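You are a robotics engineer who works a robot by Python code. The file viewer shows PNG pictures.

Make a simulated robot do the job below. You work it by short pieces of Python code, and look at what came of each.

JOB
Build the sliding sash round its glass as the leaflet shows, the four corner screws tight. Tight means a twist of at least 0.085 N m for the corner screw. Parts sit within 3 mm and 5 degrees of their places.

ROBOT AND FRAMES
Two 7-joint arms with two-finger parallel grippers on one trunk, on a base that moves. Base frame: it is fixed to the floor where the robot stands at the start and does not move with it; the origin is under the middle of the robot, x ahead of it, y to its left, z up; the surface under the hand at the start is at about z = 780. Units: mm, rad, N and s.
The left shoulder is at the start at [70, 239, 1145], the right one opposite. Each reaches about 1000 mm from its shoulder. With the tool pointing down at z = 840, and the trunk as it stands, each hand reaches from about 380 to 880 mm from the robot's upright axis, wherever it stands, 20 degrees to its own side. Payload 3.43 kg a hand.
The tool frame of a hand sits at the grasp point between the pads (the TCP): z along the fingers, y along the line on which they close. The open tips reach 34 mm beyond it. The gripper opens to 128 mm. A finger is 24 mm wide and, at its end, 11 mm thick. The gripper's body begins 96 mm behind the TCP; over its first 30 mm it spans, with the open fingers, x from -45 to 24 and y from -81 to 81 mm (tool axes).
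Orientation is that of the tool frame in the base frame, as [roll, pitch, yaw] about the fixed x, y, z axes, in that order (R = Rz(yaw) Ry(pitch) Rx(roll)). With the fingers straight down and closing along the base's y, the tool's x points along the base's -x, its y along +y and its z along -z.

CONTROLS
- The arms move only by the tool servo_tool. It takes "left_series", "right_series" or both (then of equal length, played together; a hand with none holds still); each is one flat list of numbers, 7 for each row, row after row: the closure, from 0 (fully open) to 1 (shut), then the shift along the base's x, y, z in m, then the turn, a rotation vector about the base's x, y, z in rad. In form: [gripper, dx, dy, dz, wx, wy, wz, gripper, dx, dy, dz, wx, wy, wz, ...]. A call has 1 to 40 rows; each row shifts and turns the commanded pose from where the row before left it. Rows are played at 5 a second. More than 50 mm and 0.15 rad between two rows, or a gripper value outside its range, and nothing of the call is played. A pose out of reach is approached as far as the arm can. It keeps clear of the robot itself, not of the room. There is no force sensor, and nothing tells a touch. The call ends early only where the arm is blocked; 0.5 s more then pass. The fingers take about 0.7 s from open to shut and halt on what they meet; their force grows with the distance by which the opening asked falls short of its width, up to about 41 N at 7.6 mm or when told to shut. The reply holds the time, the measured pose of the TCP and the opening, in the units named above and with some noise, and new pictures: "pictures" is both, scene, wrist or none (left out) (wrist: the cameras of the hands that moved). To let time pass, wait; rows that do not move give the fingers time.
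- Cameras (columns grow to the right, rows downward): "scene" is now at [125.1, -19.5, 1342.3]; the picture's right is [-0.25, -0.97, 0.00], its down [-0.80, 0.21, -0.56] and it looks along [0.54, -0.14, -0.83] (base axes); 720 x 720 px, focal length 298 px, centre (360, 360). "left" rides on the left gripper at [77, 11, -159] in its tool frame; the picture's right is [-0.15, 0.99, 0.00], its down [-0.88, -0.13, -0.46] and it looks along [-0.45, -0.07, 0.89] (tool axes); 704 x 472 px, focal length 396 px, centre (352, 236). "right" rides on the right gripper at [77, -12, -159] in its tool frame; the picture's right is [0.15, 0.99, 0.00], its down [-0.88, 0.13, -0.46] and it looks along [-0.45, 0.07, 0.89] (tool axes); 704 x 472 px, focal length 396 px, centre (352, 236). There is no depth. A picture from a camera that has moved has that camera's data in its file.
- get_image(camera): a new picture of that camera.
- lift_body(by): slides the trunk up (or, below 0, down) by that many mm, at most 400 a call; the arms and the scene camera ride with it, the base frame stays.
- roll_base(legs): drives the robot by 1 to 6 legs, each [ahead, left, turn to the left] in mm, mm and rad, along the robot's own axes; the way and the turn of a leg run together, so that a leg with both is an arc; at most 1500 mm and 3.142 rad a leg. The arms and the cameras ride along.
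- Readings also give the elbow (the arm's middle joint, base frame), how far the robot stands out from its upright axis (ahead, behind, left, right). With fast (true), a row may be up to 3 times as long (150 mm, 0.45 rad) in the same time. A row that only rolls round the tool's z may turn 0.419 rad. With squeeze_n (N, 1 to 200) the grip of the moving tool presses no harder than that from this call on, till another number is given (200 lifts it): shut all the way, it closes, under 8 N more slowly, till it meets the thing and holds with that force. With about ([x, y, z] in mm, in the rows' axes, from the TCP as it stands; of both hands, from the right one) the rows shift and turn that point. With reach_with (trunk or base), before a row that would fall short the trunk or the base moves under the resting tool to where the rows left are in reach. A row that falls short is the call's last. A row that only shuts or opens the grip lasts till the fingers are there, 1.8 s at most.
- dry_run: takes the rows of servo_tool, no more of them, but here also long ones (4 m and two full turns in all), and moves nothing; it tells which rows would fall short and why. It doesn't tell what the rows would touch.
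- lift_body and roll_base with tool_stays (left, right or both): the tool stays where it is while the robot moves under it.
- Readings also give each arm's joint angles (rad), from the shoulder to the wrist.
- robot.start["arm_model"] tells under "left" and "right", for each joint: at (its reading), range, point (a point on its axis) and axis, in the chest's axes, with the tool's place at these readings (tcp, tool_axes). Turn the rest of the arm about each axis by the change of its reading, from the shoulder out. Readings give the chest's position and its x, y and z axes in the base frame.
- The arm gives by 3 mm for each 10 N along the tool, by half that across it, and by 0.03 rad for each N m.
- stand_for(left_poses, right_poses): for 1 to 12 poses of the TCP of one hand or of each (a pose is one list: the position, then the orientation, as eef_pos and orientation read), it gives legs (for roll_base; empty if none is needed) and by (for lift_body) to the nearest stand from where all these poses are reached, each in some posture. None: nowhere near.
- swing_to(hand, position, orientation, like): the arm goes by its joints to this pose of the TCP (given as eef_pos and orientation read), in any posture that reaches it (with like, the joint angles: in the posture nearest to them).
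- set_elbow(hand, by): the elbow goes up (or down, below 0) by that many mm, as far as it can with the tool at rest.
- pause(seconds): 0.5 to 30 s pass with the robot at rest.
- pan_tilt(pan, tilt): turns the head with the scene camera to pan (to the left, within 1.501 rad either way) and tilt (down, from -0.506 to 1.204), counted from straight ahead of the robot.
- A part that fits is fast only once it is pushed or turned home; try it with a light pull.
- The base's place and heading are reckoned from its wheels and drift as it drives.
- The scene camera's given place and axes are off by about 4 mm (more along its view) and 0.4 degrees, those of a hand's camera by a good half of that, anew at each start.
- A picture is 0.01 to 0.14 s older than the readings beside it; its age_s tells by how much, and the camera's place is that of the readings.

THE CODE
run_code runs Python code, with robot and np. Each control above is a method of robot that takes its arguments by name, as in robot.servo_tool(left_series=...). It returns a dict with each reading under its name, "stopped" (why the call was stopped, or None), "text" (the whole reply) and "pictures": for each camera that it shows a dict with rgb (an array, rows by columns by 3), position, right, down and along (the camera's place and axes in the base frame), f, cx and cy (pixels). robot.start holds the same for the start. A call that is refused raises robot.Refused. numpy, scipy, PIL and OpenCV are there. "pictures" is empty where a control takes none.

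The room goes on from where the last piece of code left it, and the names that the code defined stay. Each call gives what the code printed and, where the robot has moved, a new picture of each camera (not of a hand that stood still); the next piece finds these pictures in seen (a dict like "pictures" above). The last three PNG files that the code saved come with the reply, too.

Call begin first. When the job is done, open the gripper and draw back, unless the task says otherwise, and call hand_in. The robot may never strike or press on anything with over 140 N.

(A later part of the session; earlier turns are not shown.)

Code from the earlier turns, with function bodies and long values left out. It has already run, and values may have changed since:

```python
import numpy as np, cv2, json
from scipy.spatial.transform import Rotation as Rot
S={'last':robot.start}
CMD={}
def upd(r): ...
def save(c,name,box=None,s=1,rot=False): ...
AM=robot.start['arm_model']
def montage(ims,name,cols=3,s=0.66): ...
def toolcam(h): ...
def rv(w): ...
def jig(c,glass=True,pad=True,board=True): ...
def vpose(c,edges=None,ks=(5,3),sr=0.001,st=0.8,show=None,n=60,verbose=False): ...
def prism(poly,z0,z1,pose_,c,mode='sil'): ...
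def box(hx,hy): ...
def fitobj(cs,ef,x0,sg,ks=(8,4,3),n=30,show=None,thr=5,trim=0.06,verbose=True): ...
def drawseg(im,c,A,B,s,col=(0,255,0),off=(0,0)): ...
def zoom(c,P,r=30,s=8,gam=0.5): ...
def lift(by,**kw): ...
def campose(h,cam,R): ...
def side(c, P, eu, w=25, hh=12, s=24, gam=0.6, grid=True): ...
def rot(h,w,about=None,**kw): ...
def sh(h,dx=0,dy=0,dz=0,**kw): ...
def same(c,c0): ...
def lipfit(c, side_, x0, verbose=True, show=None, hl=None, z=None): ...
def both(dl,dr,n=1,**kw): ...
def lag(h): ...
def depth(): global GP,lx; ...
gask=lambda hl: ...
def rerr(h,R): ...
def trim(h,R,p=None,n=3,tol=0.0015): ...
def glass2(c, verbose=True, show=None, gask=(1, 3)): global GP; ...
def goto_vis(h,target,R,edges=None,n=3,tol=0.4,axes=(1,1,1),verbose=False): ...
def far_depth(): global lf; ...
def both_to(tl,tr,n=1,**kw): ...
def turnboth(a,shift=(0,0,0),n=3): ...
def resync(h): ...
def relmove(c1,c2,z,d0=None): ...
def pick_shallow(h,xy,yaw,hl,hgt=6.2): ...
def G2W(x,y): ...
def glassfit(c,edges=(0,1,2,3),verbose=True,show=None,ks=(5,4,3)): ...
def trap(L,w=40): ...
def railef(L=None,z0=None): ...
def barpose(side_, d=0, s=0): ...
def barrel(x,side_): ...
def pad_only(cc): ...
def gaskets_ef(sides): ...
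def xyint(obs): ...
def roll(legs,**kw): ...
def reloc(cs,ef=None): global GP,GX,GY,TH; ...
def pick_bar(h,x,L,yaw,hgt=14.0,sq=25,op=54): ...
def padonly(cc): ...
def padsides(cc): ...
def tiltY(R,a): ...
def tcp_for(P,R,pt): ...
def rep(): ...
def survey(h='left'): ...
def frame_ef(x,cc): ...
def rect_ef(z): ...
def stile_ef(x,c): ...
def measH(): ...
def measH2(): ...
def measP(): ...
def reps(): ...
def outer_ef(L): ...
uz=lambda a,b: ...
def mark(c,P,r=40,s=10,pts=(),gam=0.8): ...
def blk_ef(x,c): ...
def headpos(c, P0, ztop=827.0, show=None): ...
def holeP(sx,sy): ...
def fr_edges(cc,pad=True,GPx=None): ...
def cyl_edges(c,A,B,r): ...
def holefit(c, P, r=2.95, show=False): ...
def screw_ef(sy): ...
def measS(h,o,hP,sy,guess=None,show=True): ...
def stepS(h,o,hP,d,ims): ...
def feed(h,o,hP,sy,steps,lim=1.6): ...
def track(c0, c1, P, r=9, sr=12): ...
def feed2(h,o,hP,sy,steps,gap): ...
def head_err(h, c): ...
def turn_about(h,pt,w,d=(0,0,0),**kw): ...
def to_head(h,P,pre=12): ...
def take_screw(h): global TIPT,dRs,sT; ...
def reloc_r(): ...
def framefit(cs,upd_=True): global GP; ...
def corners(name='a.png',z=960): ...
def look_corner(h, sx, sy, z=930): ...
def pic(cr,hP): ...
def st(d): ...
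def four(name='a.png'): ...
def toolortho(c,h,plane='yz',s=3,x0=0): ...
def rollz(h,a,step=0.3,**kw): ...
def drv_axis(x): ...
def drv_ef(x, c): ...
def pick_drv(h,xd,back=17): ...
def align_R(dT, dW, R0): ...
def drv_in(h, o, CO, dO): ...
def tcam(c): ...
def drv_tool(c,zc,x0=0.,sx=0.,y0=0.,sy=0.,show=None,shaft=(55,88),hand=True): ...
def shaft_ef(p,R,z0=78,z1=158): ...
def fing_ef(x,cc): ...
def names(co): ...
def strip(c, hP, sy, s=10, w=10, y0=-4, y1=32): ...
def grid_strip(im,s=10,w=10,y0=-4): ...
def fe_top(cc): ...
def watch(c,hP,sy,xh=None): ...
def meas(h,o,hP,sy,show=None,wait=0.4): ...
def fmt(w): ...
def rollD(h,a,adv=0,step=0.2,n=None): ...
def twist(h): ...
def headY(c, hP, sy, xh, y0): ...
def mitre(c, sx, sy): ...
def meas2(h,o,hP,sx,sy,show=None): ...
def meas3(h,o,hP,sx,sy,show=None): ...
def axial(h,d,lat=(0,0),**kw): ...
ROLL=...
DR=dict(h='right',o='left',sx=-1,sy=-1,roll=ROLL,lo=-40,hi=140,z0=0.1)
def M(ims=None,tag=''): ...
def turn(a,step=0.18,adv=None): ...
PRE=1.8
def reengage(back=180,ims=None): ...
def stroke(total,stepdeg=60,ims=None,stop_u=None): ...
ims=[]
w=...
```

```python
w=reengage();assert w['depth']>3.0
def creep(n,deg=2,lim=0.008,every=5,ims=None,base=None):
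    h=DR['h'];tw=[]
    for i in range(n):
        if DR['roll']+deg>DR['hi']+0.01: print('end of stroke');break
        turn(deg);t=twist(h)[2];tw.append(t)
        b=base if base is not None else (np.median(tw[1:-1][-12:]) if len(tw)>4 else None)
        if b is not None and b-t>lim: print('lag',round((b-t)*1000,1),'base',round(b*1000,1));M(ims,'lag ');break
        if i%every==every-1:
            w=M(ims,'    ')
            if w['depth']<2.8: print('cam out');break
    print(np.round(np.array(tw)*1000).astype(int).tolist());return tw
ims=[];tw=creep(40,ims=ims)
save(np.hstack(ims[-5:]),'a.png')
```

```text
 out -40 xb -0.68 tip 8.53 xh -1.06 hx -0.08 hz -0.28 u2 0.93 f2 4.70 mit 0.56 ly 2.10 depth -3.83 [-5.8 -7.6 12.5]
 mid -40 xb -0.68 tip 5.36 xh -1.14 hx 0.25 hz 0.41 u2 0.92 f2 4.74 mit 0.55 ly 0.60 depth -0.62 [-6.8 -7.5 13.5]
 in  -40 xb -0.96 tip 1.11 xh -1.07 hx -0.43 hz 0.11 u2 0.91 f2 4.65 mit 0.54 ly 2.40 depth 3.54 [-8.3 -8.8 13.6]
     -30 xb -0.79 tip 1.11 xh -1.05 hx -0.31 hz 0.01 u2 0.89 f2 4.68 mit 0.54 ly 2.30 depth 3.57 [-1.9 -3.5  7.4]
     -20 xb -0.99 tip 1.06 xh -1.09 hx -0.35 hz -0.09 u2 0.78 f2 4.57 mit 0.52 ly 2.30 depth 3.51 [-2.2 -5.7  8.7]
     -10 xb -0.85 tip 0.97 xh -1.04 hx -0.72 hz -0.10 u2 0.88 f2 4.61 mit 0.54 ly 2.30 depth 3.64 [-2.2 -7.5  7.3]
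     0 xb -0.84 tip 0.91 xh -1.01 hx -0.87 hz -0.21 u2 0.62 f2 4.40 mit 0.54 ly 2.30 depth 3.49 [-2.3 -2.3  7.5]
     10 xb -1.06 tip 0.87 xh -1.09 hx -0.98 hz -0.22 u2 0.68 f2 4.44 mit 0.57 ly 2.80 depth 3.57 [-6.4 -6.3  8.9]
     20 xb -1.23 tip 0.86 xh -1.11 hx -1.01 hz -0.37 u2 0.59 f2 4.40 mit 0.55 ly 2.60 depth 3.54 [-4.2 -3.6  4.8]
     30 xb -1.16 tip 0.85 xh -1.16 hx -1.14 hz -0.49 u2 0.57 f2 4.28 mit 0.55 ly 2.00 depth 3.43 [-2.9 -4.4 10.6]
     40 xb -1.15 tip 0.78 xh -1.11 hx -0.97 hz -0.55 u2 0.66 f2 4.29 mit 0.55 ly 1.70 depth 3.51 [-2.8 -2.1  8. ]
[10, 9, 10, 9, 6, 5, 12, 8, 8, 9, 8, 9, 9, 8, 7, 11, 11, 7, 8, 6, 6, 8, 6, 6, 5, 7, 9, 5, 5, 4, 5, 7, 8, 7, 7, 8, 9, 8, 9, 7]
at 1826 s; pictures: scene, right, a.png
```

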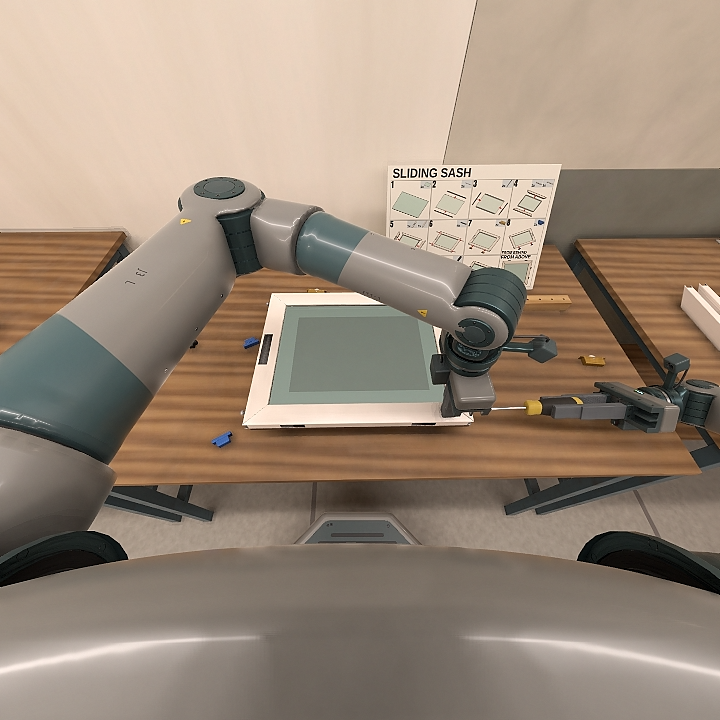

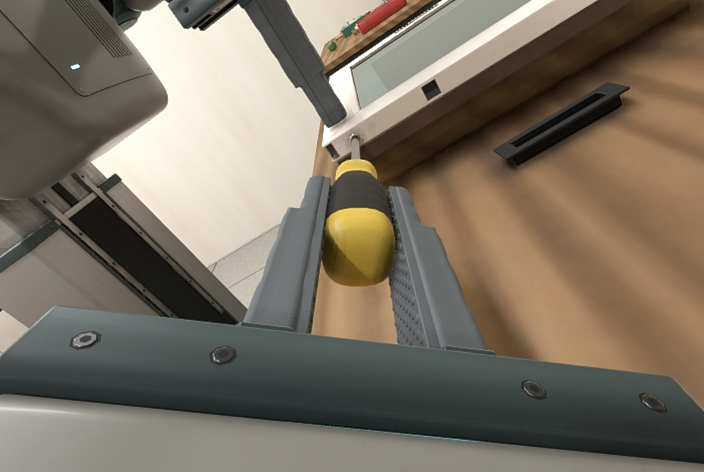

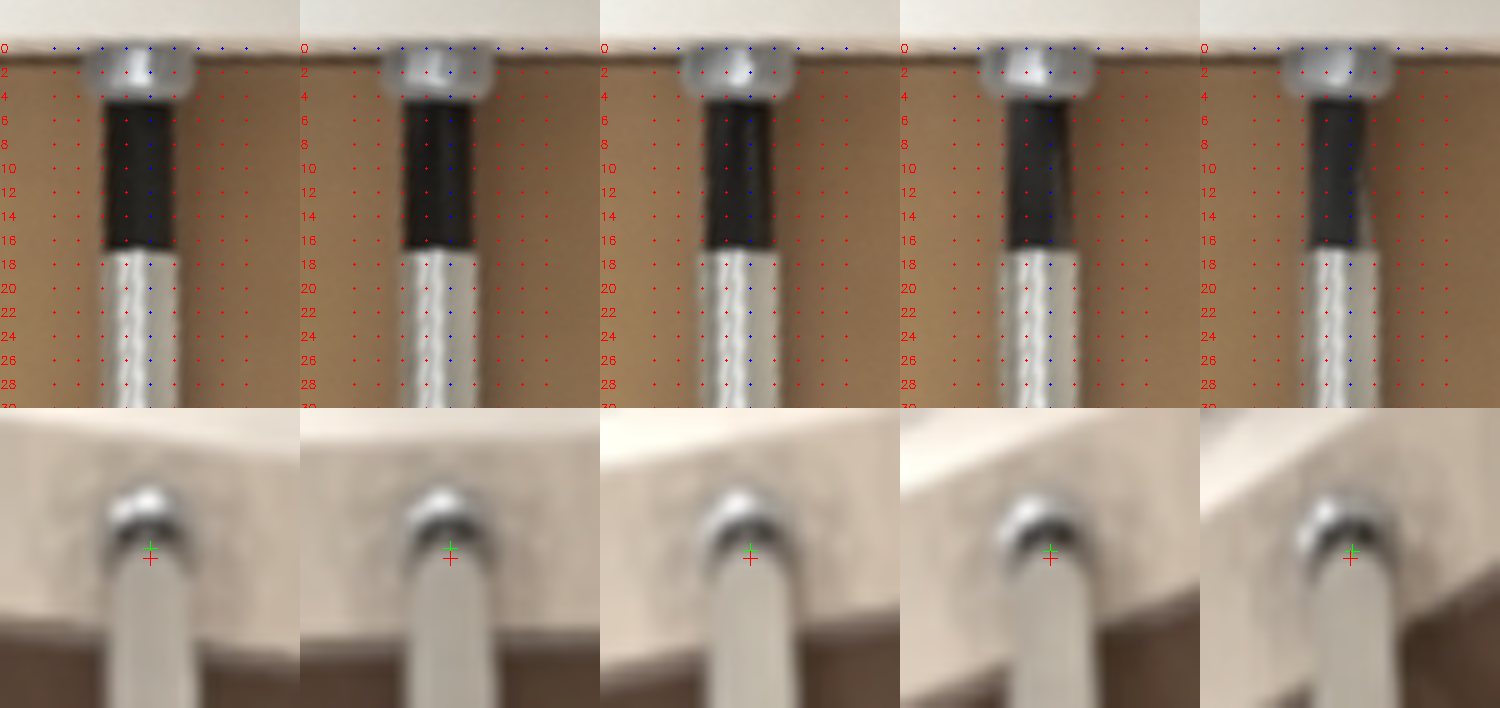

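```python
ims=[];tw=creep(50,ims=ims,base=0.0078)
save(np.hstack(ims[-5:]),'a.png')
```

```text
50 xb -0.93 tip 0.72 xh -1.22 hx -1.80 hz -0.58 u2 0.53 f2 4.30 mit 0.56 ly 2.10 depth 3.58 [-7.2 -2.8  8.9]
     60 xb -0.66 tip 0.70 xh -1.04 hx -1.91 hz -0.66 u2 0.59 f2 4.28 mit 0.54 ly 2.70 depth 3.58 [-3.6 -3.9  8.7]
     70 xb -0.78 tip 0.70 xh -1.07 hx -2.55 hz -0.74 u2 0.76 f2 4.26 mit 0.55 ly 2.80 depth 3.56 [-1.8 -0.9  6.6]
     80 xb -0.73 tip 0.63 xh -0.98 hx -2.69 hz -0.59 u2 0.54 f2 4.21 mit 0.54 ly 2.30 depth 3.58 [-4.3 -1.3  7.3]
     90 xb -0.84 tip 0.64 xh -1.03 hx 0.02 hz -0.69 u2 0.52 f2 4.10 mit 0.49 ly 2.80 depth 3.46 [-1.2  0.7 11. ]
     100 xb -0.99 tip 0.60 xh -1.01 hx 6.81 hz -0.32 u2 0.57 f2 4.12 mit 0.46 ly 2.80 depth 3.52 [-2.2 -4.8  6.4]
     110 xb -1.17 tip 0.61 xh -1.10 hx -4.94 hz -0.19 u2 0.44 f2 4.07 mit 0.44 ly 3.80 depth 3.46 [-0.3  1.6  5.5]
     120 xb -1.12 tip 0.57 xh -1.11 hx 5.79 hz -0.49 u2 0.52 f2 4.04 mit 0.43 ly 1.90 depth 3.47 [ 0.7 -1.8  7. ]
     130 xb -1.08 tip 0.61 xh -1.10 hx 0.47 hz -0.47 u2 0.49 f2 4.08 mit 0.40 ly 1.90 depth 3.47 [ 0.7 -3.2  6.7]
     140 xb -0.93 tip 0.55 xh -1.23 hx -1.37 hz 0.94 u2 0.44 f2 4.03 mit 0.36 ly 3.00 depth 3.48 [ 5.5 -4.   8.6]
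[8, 7, 7, 9, 8, 8, 7, 8, 9, 9, 8, 8, 8, 3, 7, 7, 8, 7, 8, 7, 6, 7, 4, 11, 9, 13, 7, 4, 4, 6, 4, 5, 6, 4, 6, 4, 3, 6, 8, 4, 9, 4, 5, 6, 10, 5, 5, 8, 2, 9]
at 1860 s; pictures: scene, right, a.png
```

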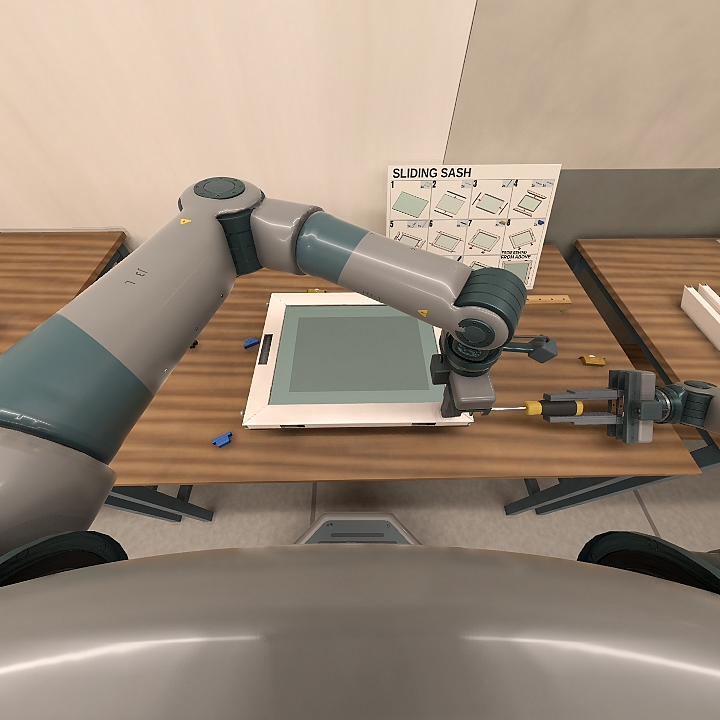

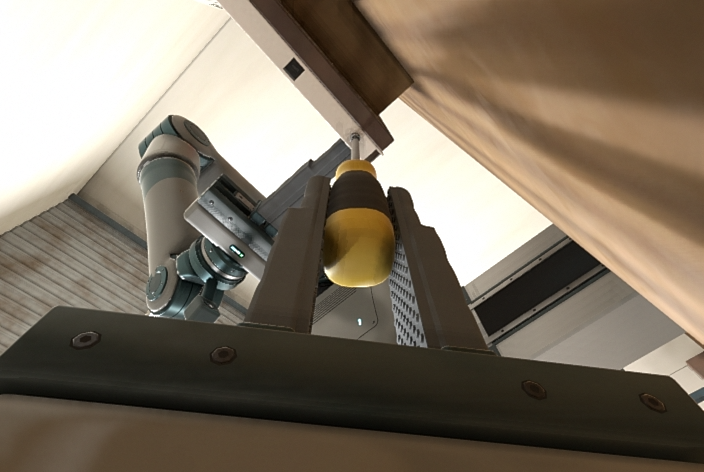

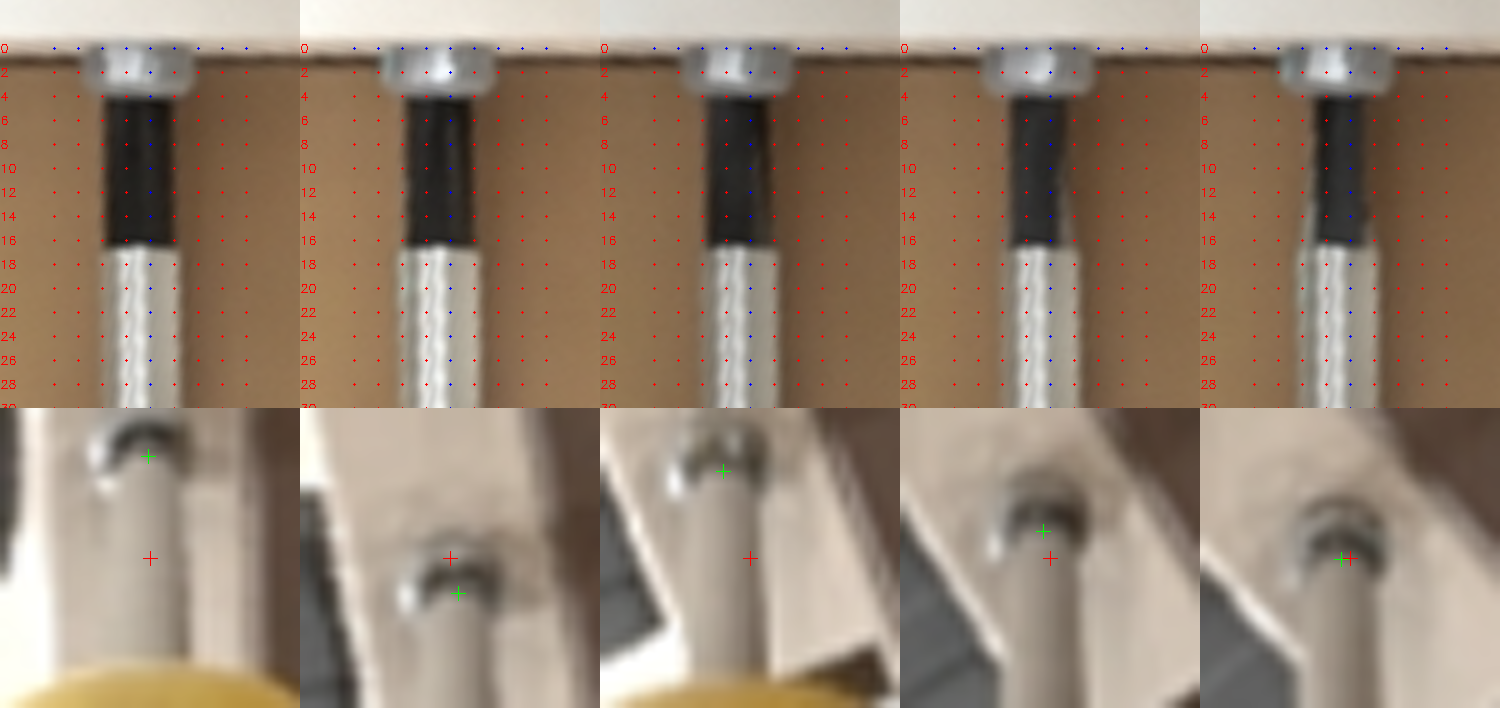

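```python
import inspect,time
ims=[];w=reengage(ims=ims)
tw=creep(30,ims=ims)
montage(ims[:8],'a.png',cols=4,s=1)
```

```text
out -40 xb -0.51 tip 7.73 xh -0.94 hx 0.34 hz 0.22 u2 0.58 f2 4.21 mit 0.33 ly 2.20 depth -3.52 [-5.3 -9.1  9.6]
 mid -40 xb -0.70 tip 5.33 xh -0.92 hx -0.23 hz 0.80 u2 0.76 f2 4.20 mit 0.32 ly 0.30 depth -1.13 [ -8.6 -11.    9.7]
 in  -40 xb -0.99 tip 0.56 xh -1.12 hx -0.11 hz -0.08 u2 0.72 f2 4.11 mit 0.37 ly 2.60 depth 3.55 [ -6.6 -11.1   8.8]
     -30 xb -0.70 tip 0.56 xh -1.08 hx -0.17 hz -0.21 u2 0.54 f2 4.13 mit 0.32 ly 3.00 depth 3.57 [-2.1 -6.7  5.7]
     -20 xb -1.06 tip 0.56 xh -1.13 hx -0.25 hz -0.30 u2 0.55 f2 4.08 mit 0.30 ly 3.00 depth 3.52 [-6.  -7.   6.8]
     -10 xb -0.81 tip 0.56 xh -1.05 hx -0.45 hz -0.41 u2 0.49 f2 4.10 mit 0.26 ly 3.60 depth 3.54 [-3.4 -6.3  2.6]
     0 xb -0.89 tip 0.47 xh -1.09 hx -0.70 hz -0.47 u2 0.59 f2 4.07 mit 0.26 ly 3.70 depth 3.60 [-5.4 -2.7  2.6]
     10 xb -1.02 tip 0.50 xh -1.15 hx -0.94 hz -0.58 u2 0.43 f2 4.11 mit 0.24 ly 3.60 depth 3.61 [-5.4 -4.7  3.1]
     20 xb -1.13 tip 0.47 xh -1.08 hx -1.17 hz -0.73 u2 0.42 f2 4.08 mit 0.21 ly 3.60 depth 3.61 [-3.4 -5.   4.6]
[6, 5, 9, 5, 7, 4, 2, 2, 3, 5, 5, 6, 4, 5, 2, 2, 5, 4, 4, 2, 3, 4, 4, 4, 2, 2, 3, 2, 5, 2]
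at 1886 s; pictures: scene, right, a.png
```

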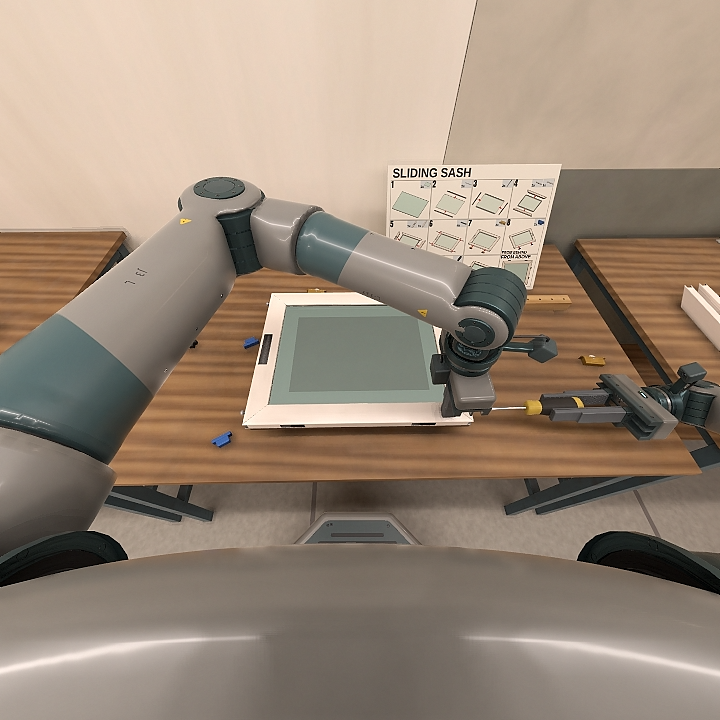

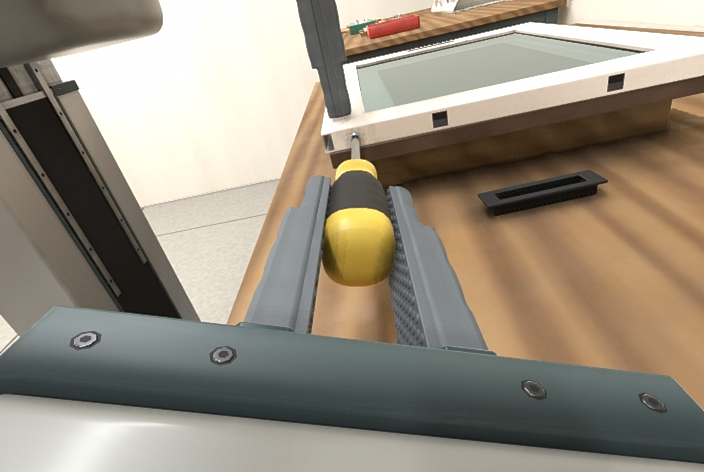

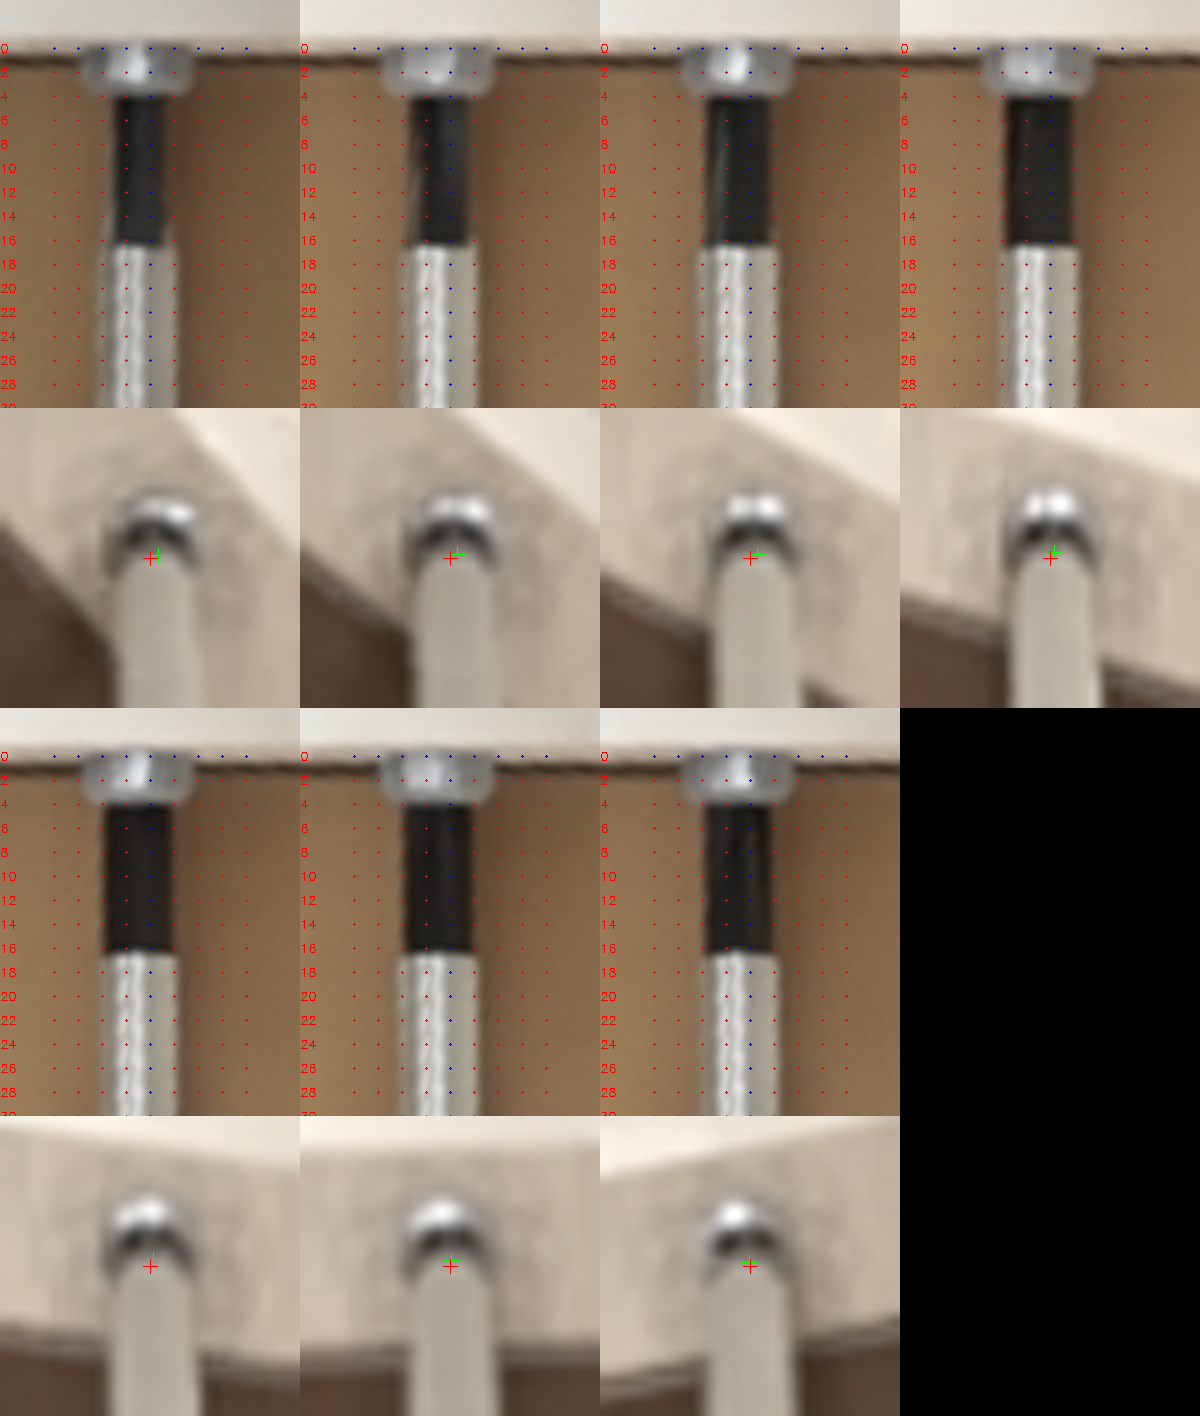

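```python
ims=[]
tw=creep(30,ims=ims,base=0.0035,lim=0.006)
montage(ims[:8],'a.png',cols=4,s=1)
```

```text
30 xb -1.15 tip 0.42 xh -1.07 hx -1.32 hz -0.83 u2 0.57 f2 4.00 mit 0.19 ly 3.20 depth 3.58 [-6.5 -2.3  5.8]
     40 xb -1.13 tip 0.43 xh -1.14 hx -1.38 hz -0.90 u2 0.41 f2 3.99 mit 0.16 ly 2.50 depth 3.56 [-5.  -2.2  1. ]
     50 xb -0.93 tip 0.46 xh -1.06 hx -2.13 hz -0.87 u2 0.39 f2 3.95 mit 0.13 ly 3.50 depth 3.49 [-3.4 -0.9  4. ]
     60 xb -0.70 tip 0.45 xh -1.09 hx -1.99 hz -0.68 u2 0.40 f2 3.96 mit 0.10 ly 2.20 depth 3.51 [-3.5 -3.6  3.7]
     70 xb -0.99 tip 0.44 xh -1.14 hx -2.52 hz -0.72 u2 0.43 f2 3.96 mit 0.07 ly 2.10 depth 3.52 [-7.5  1.1  4.7]
     80 xb -0.88 tip 0.52 xh -0.98 hx -3.57 hz -0.76 u2 0.28 f2 4.02 mit 0.05 ly 3.00 depth 3.50 [-4.4 -0.1  2.3]
[3, 4, 4, 4, 4, 2, 6, 5, 2, 1, 1, 3, 4, 2, 3, 2, 5, 0, 3, 2, 1, 1, 1, 3, 3, 3, 2, 3, 0, 2]
at 1907 s; pictures: scene, right, a.png
```

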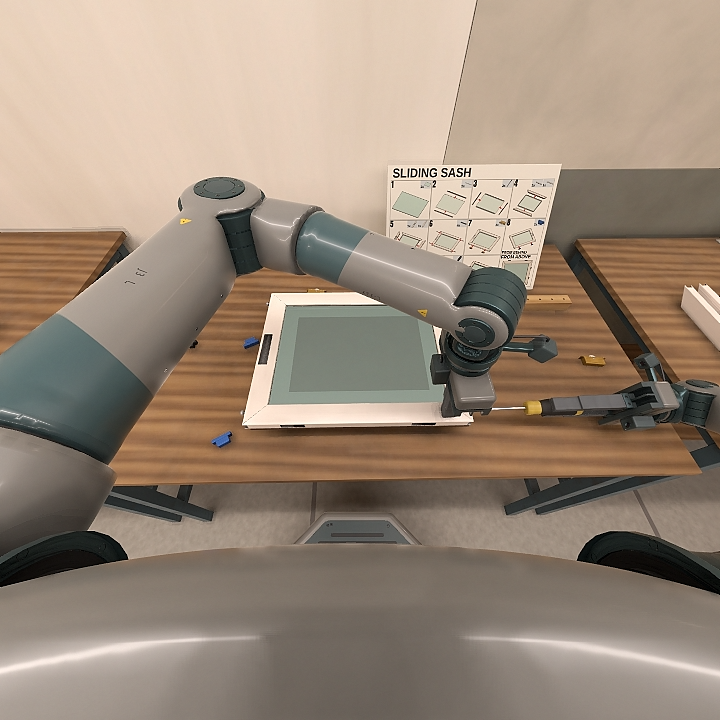

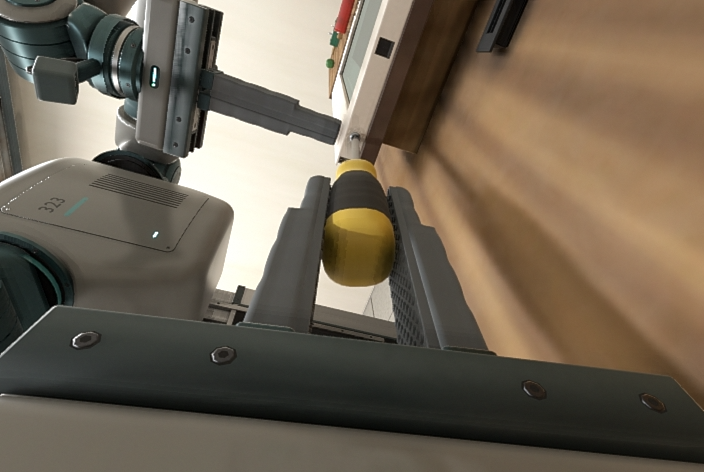

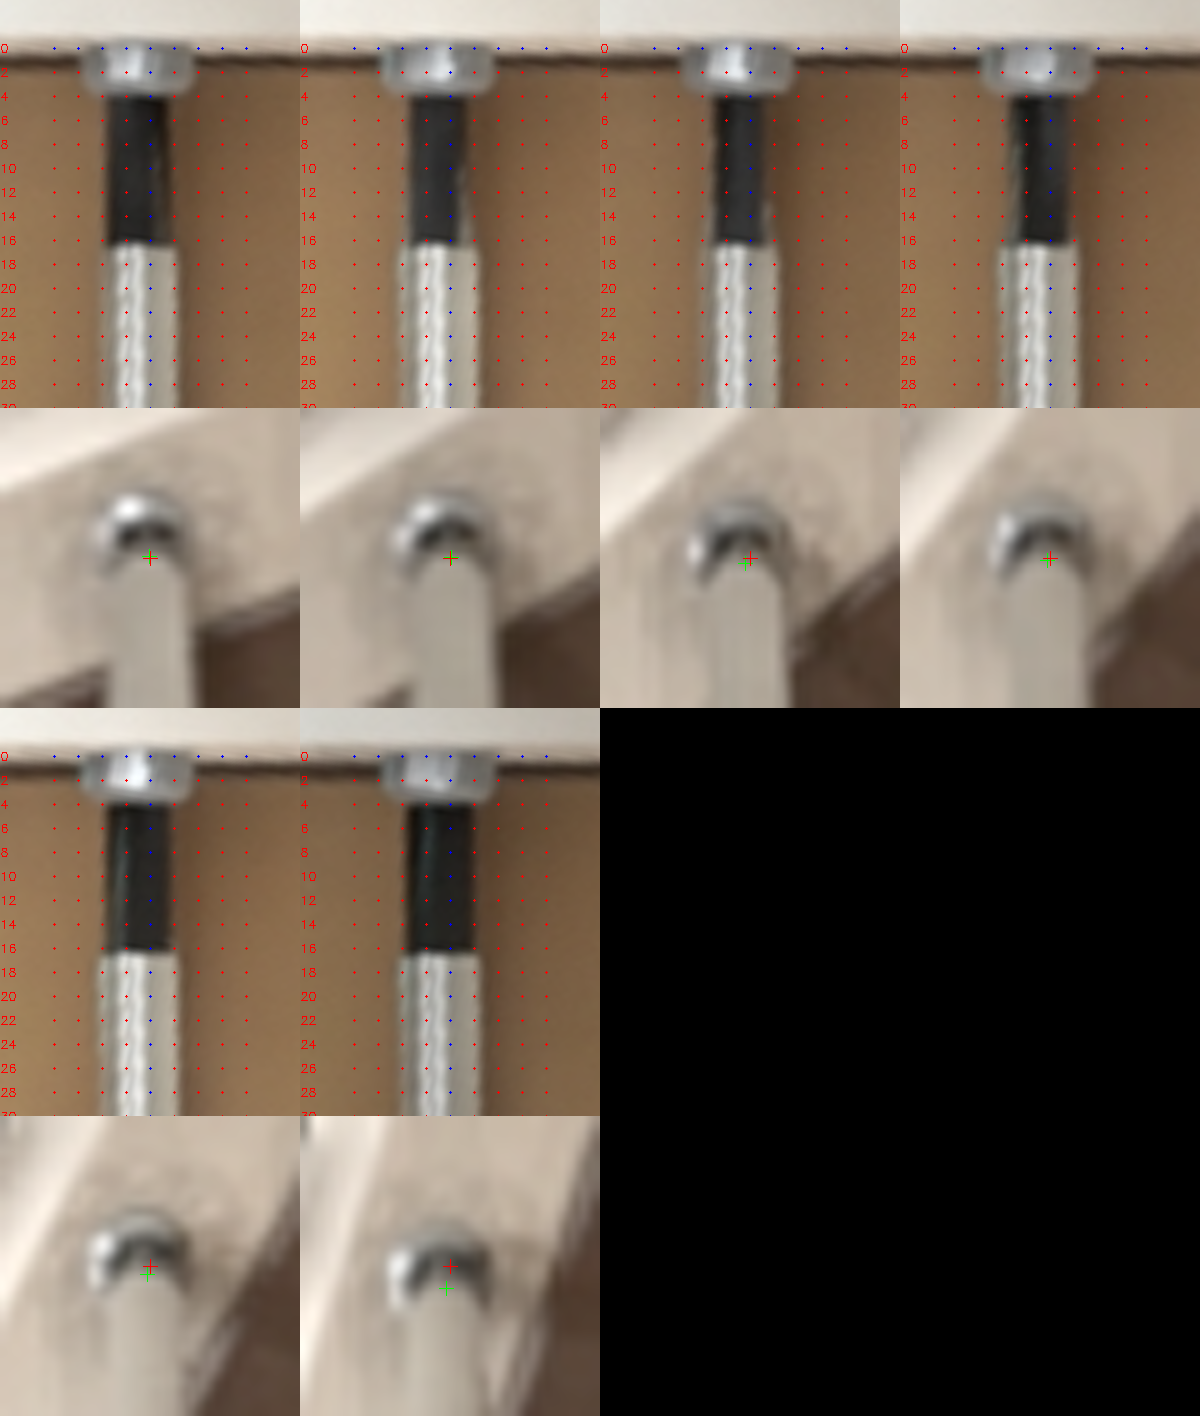

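```python
ims=[]
tw=creep(30,ims=ims,base=0.002,lim=0.006)
montage(ims[:8],'a.png',cols=4,s=1)
```

```text
90 xb -0.80 tip 0.48 xh -1.01 hx -7.84 hz -1.13 u2 0.40 f2 4.00 mit 0.06 ly 3.20 depth 3.52 [-3.2  0.1  3. ]
     100 xb -1.05 tip 0.37 xh -1.00 hx 4.20 hz -0.21 u2 0.45 f2 4.03 mit 0.04 ly 3.20 depth 3.66 [2.  2.3 1.8]
     110 xb -1.20 tip 0.42 xh -1.04 hx -2.96 hz -0.19 u2 0.39 f2 3.97 mit 0.06 ly 3.00 depth 3.55 [5.7 1.8 3.5]
     120 xb -1.21 tip 0.42 xh -1.17 hx 5.10 hz -0.19 u2 0.38 f2 4.06 mit 0.05 ly 3.80 depth 3.64 [-0.3  0.5 -1.9]
     130 xb -1.25 tip 0.42 xh -1.05 hx -2.05 hz 0.87 u2 0.45 f2 3.99 mit 0.03 ly 4.60 depth 3.57 [ 4.3 -2.2  1.8]
lag 7.6 base 2.0
lag  136 xb -0.99 tip 0.47 xh -1.11 hx -4.70 hz 1.19 u2 0.36 f2 4.07 mit 0.04 ly 4.60 depth 3.60 [ 3.7 -0.8 -3.6]
[3, 1, 4, 3, 1, 3, 0, 2, 2, 1, 1, 2, 2, -1, -1, -2, 0, 2, 1, -2, 2, 1, -3, -1, 0, 0, 0, -6]
at 1925 s; pictures: scene, right, a.png
```

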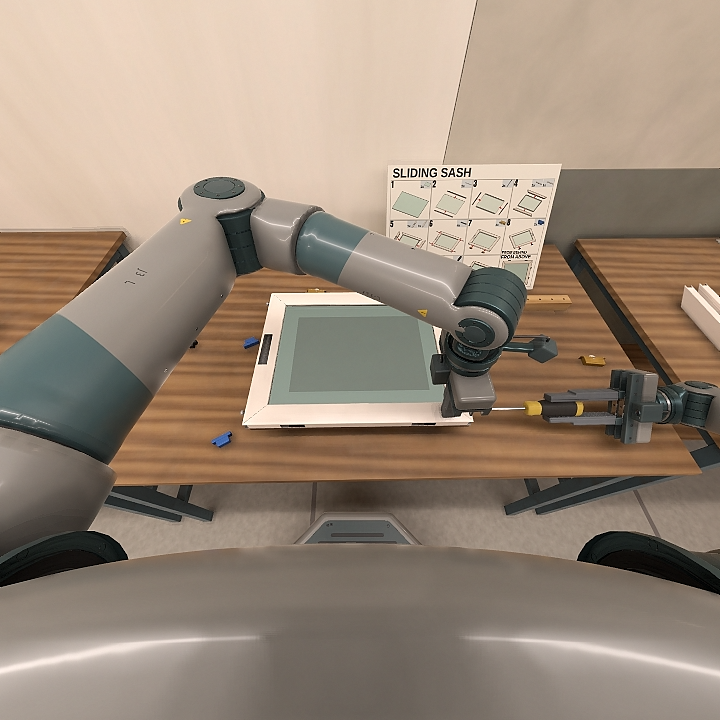

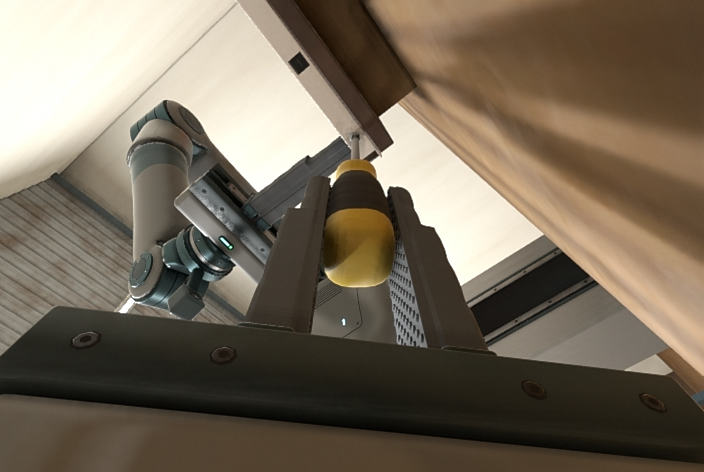

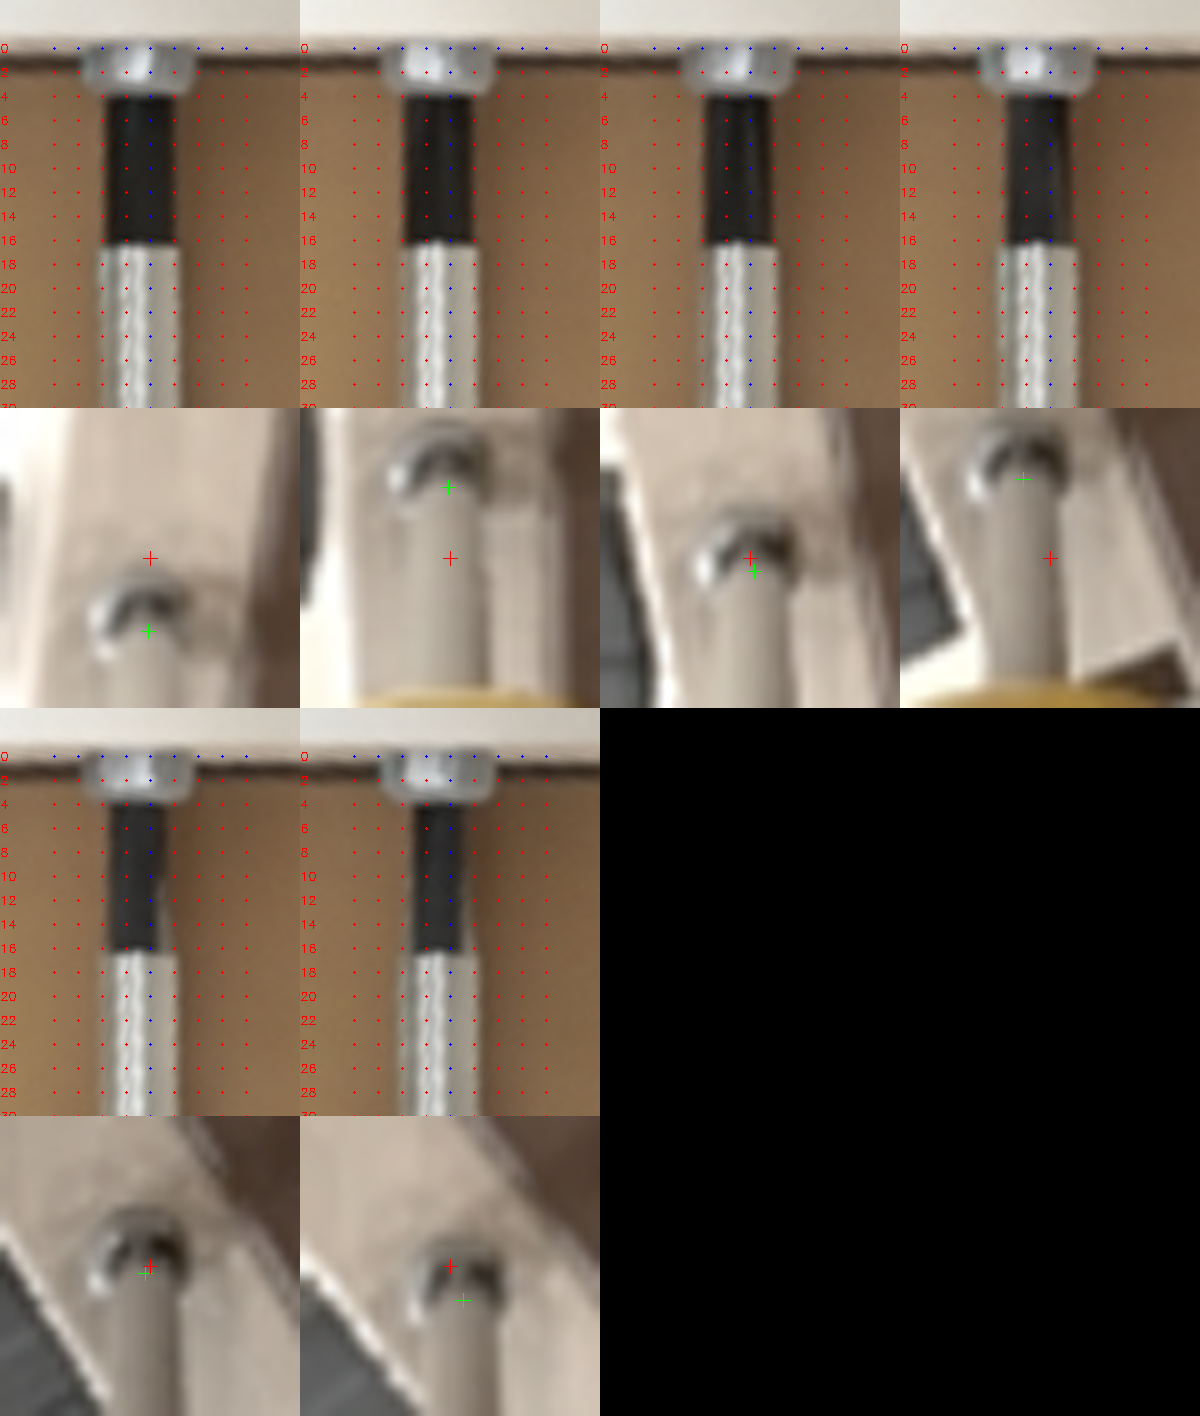

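```python
def twavg(h,n=16):
    T=[];Q=[]
    for i in range(n):
        r=upd(robot.pause(seconds=0.5));T.append(twist(h));Q.append(r[h+'_joint angles'])
    T=np.array(T)*1000;Q=np.array(Q)
    print('twist',T.mean(0).round(1),'+-',(T.std(0)/np.sqrt(n)).round(1),'q',Q.mean(0).round(4),'sd',Q.std(0).round(4));return T.mean(0),Q.mean(0)
a=twavg('right')
axial('right',-8,step=2)
b=twavg('right')
print('release',(b[0]-a[0]).round(1),((b[1]-a[1])*1000).round(1))
w=M()
```

```text
twist [ 3.7 -0.8 -3.6] +- [0. 0. 0.] q [ 0.325   1.429  -1.037   1.651  -0.117   1.3454  0.105 ] sd [0.     0.     0.     0.     0.     0.0009 0.    ]
twist [-2.8 -7.1 -3.1] +- [0. 0. 0.] q [ 0.33   1.428 -1.033  1.627 -0.127  1.374  0.112] sd [0. 0. 0. 0. 0. 0. 0.]
release [-6.5 -6.3  0.5] [  5.   -1.    4.  -24.  -10.   28.6   7. ]
 136 xb -3.17 tip 7.51 xh -1.01 hx -6.08 hz 0.45 u2 0.42 f2 4.13 mit 0.03 ly 2.50 depth -3.38 [-2.8 -7.1 -3.1]
at 1943 s; pictures: scene, right
```

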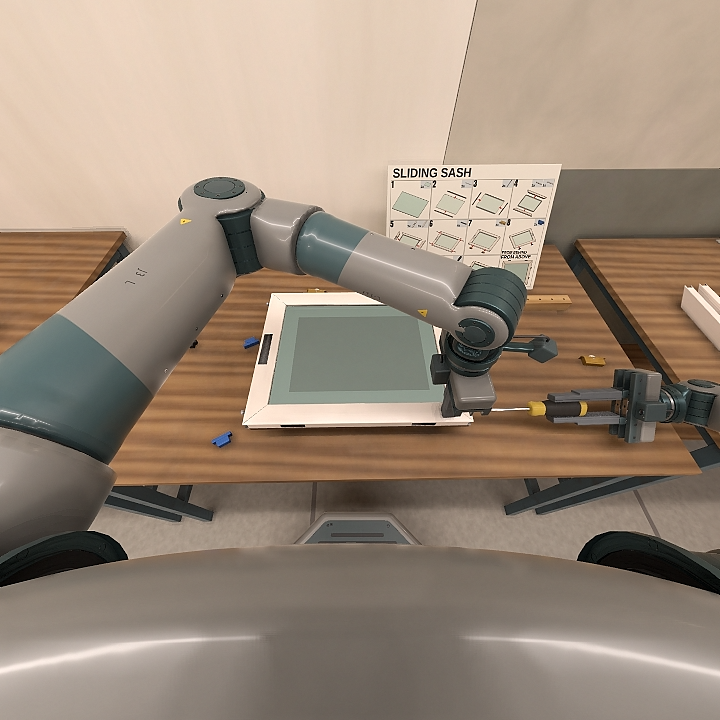

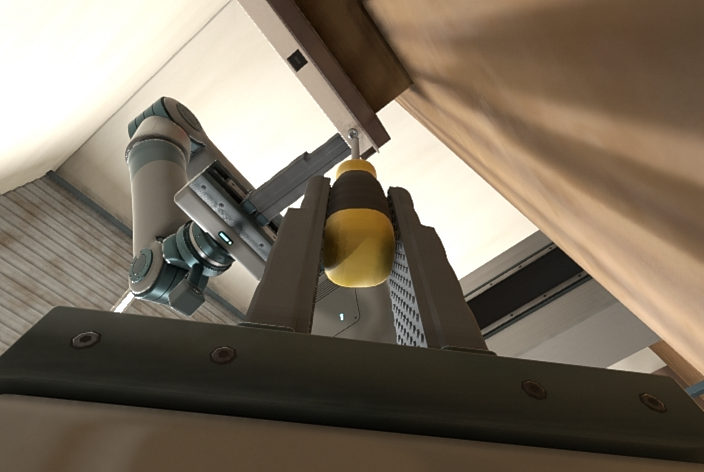

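```python
def Rq(h,q):
    m=AM[h];R=np.eye(3)
    for i in range(7): R=R@rv(np.array(m['axis'][i])/np.linalg.norm(m['axis'][i])*(q[i]-m['at'][i]))
    T=np.array(m['tool_axes']).T;U,_,V=np.linalg.svd(T);return R@(U@V)
print((Rot.from_matrix(Rq('right',a[1]).T@Rq('right',b[1])).as_rotvec()*1000).round(1))
Cx=np.array(S['last']['chest axes']).T
print((Rot.from_matrix(CMD['right'][1].T@Cx@Rq('right',b[1])).as_rotvec()*1000).round(1))
```

```text
[-9.7 -3.9 -1.2]
[-5.8 -5.1 -8. ]
at 1943 s; pictures: none, as the robot has not moved
```

```python
def twq(h):
    r=S['last'];Cx=np.array(r['chest axes']).T;U,_,V=np.linalg.svd(Cx)
    return Rot.from_matrix(CMD[h][1].T@(U@V)@Rq(h,r[h+'_joint angles'])).as_rotvec()[2]*1000
h='right'
turn(-184,step=0.3,adv=0);turn(4,adv=0)
FB=[]
for i in range(30):
    turn(4,adv=0);FB.append((DR['roll'],twq(h),twist(h)[2]*1000))
FB=np.array(FB);print(FB.round(1).tolist())
turn(-124,step=0.3,adv=0);print(DR['roll'],twq(h));turn(4,adv=0);print(DR['roll'],twq(h));w=M()
```

```text
[[-40.0, -3.6, 0.4], [-36.0, -1.3, 2.9], [-32.0, -3.1, -1.4], [-28.0, -3.1, 2.2], [-24.0, -8.0, -3.8], [-20.0, -2.8, 0.2], [-16.0, -1.4, 3.0], [-12.0, -6.7, 0.1], [-8.0, -1.0, 0.8], [-4.0, -4.0, -0.9], [0.0, -7.0, -2.6], [4.0, -2.1, 2.8], [8.0, -3.5, -0.5], [12.0, -6.1, -1.7], [16.0, -3.4, 1.2], [20.0, 0.6, 2.0], [24.0, -5.7, -0.1], [28.0, 0.1, 2.4], [32.0, -1.6, 0.9], [36.0, -6.4, -1.8], [40.0, -1.9, 2.7], [44.0, -4.3, 0.9], [48.0, -4.3, -1.4], [52.0, -3.7, 0.7], [56.0, -0.4, 5.4], [60.0, 0.3, 6.4], [64.0, -1.9, 4.6], [68.0, -4.1, 1.2], [72.0, -3.4, 2.2], [76.0, -0.3, 4.0]]
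-48 -2.568158409004729
-44 -0.7338684472691875
 -44 xb -1.43 tip 7.70 xh -0.99 hx -0.37 hz -0.27 u2 0.46 f2 4.13 mit 0.03 ly 2.30 depth -3.57 [-5.2 -8.8  4.1]
at 1972 s; pictures: scene, right
```

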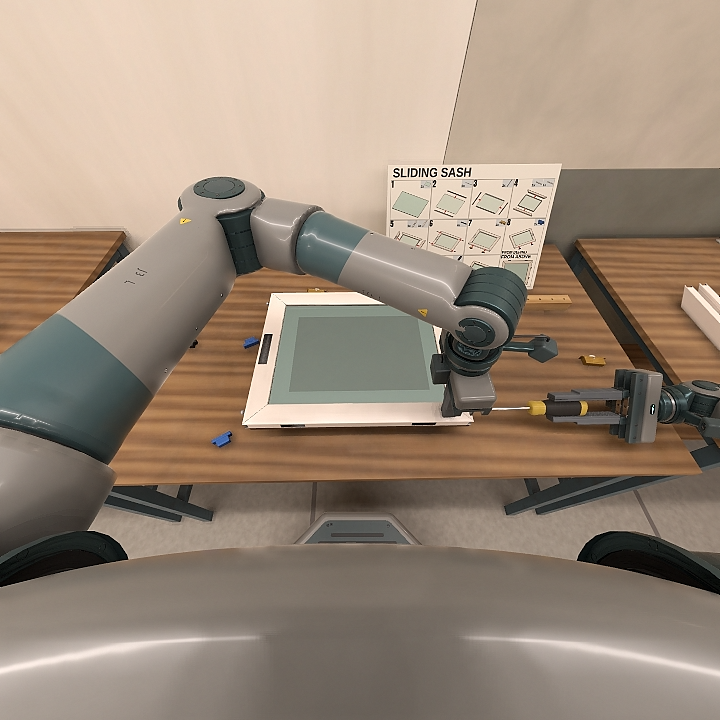

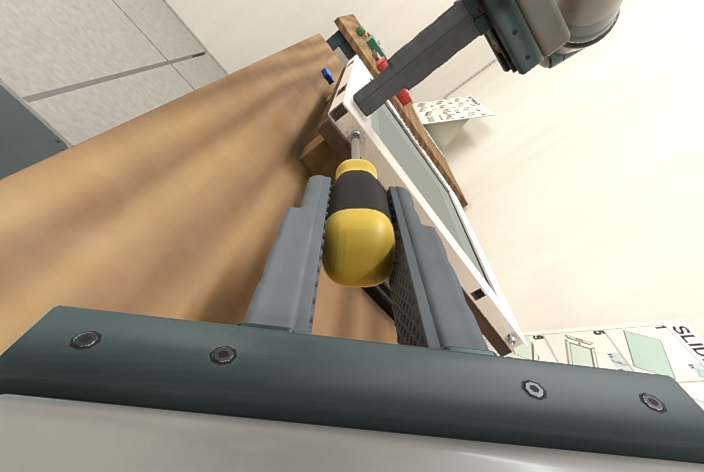

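```python
def seat(ims=None,w=None):
    h=DR['h']
    if w is None: w=M(tag=' out')
    for i in range(3):
        ex,ez=w['xh']-w['xb'],DR['z0']+0.05*(3-w['depth'])-w['hz']
        assert abs(ex)<4 and abs(ez)<4
        if i>0 and max(abs(ex),abs(ez))<0.9: break
        axial(h,max(-w['depth']-1.0,0.01),lat=(0.7*ex,0.7*ez));w=M(tag=' mid')
    axial(h,3.4-w['depth']+PRE,step=2);return M(ims,tag=' in ')
ims=[];w=seat(ims,w)
tw=creep(30,ims=ims,base=0.001,lim=0.010)
montage(ims[:8],'a.png',cols=4,s=1)
```

```text
mid -44 xb -1.57 tip 5.45 xh -1.11 hx -0.30 hz 0.53 u2 0.49 f2 4.04 mit 0.01 ly 3.00 depth -1.41 [-5.2 -8.8  4.1]
 in  -44 xb -0.97 tip 0.48 xh -1.11 hx 0.42 hz -0.58 u2 0.37 f2 4.08 mit 0.04 ly 5.10 depth 3.60 [ -0.  -11.6   4.4]
     -34 xb -0.70 tip 0.45 xh -1.05 hx 0.18 hz -0.60 u2 0.44 f2 3.97 mit 0.02 ly 5.10 depth 3.52 [ -3.3 -11.8  -0.4]
     -24 xb -0.80 tip 0.44 xh -1.02 hx 0.60 hz -0.90 u2 0.47 f2 4.04 mit 0.02 ly 4.90 depth 3.60 [-6.1 -9.9  3.2]
     -14 xb -0.76 tip 0.44 xh -1.00 hx -0.03 hz -0.95 u2 0.44 f2 3.98 mit 0.02 ly 4.80 depth 3.54 [-4.8 -7.6  2.2]
     -4 xb -0.74 tip 0.36 xh -0.98 hx -0.08 hz -1.27 u2 0.48 f2 3.98 mit 0.02 ly 4.60 depth 3.62 [ -4.  -10.9  -0.2]
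     6 xb -0.86 tip 0.33 xh -0.99 hx -0.92 hz -1.19 u2 0.35 f2 3.99 mit 0.02 ly 4.90 depth 3.66 [-5.2 -6.1 -1.1]
     16 xb -0.99 tip 0.36 xh -1.06 hx -1.16 hz -1.16 u2 0.35 f2 3.99 mit 0.03 ly 4.50 depth 3.63 [-5.5 -7.6  0.8]
[-1, 0, 3, 3, 0, -2, 0, 2, 3, 2, 1, -1, 0, 2, 0, 2, 3, -3, 0, -1, -1, 0, 1, 1, -2, -2, -2, -2, -2, 0]
at 1995 s; pictures: scene, right, a.png
```

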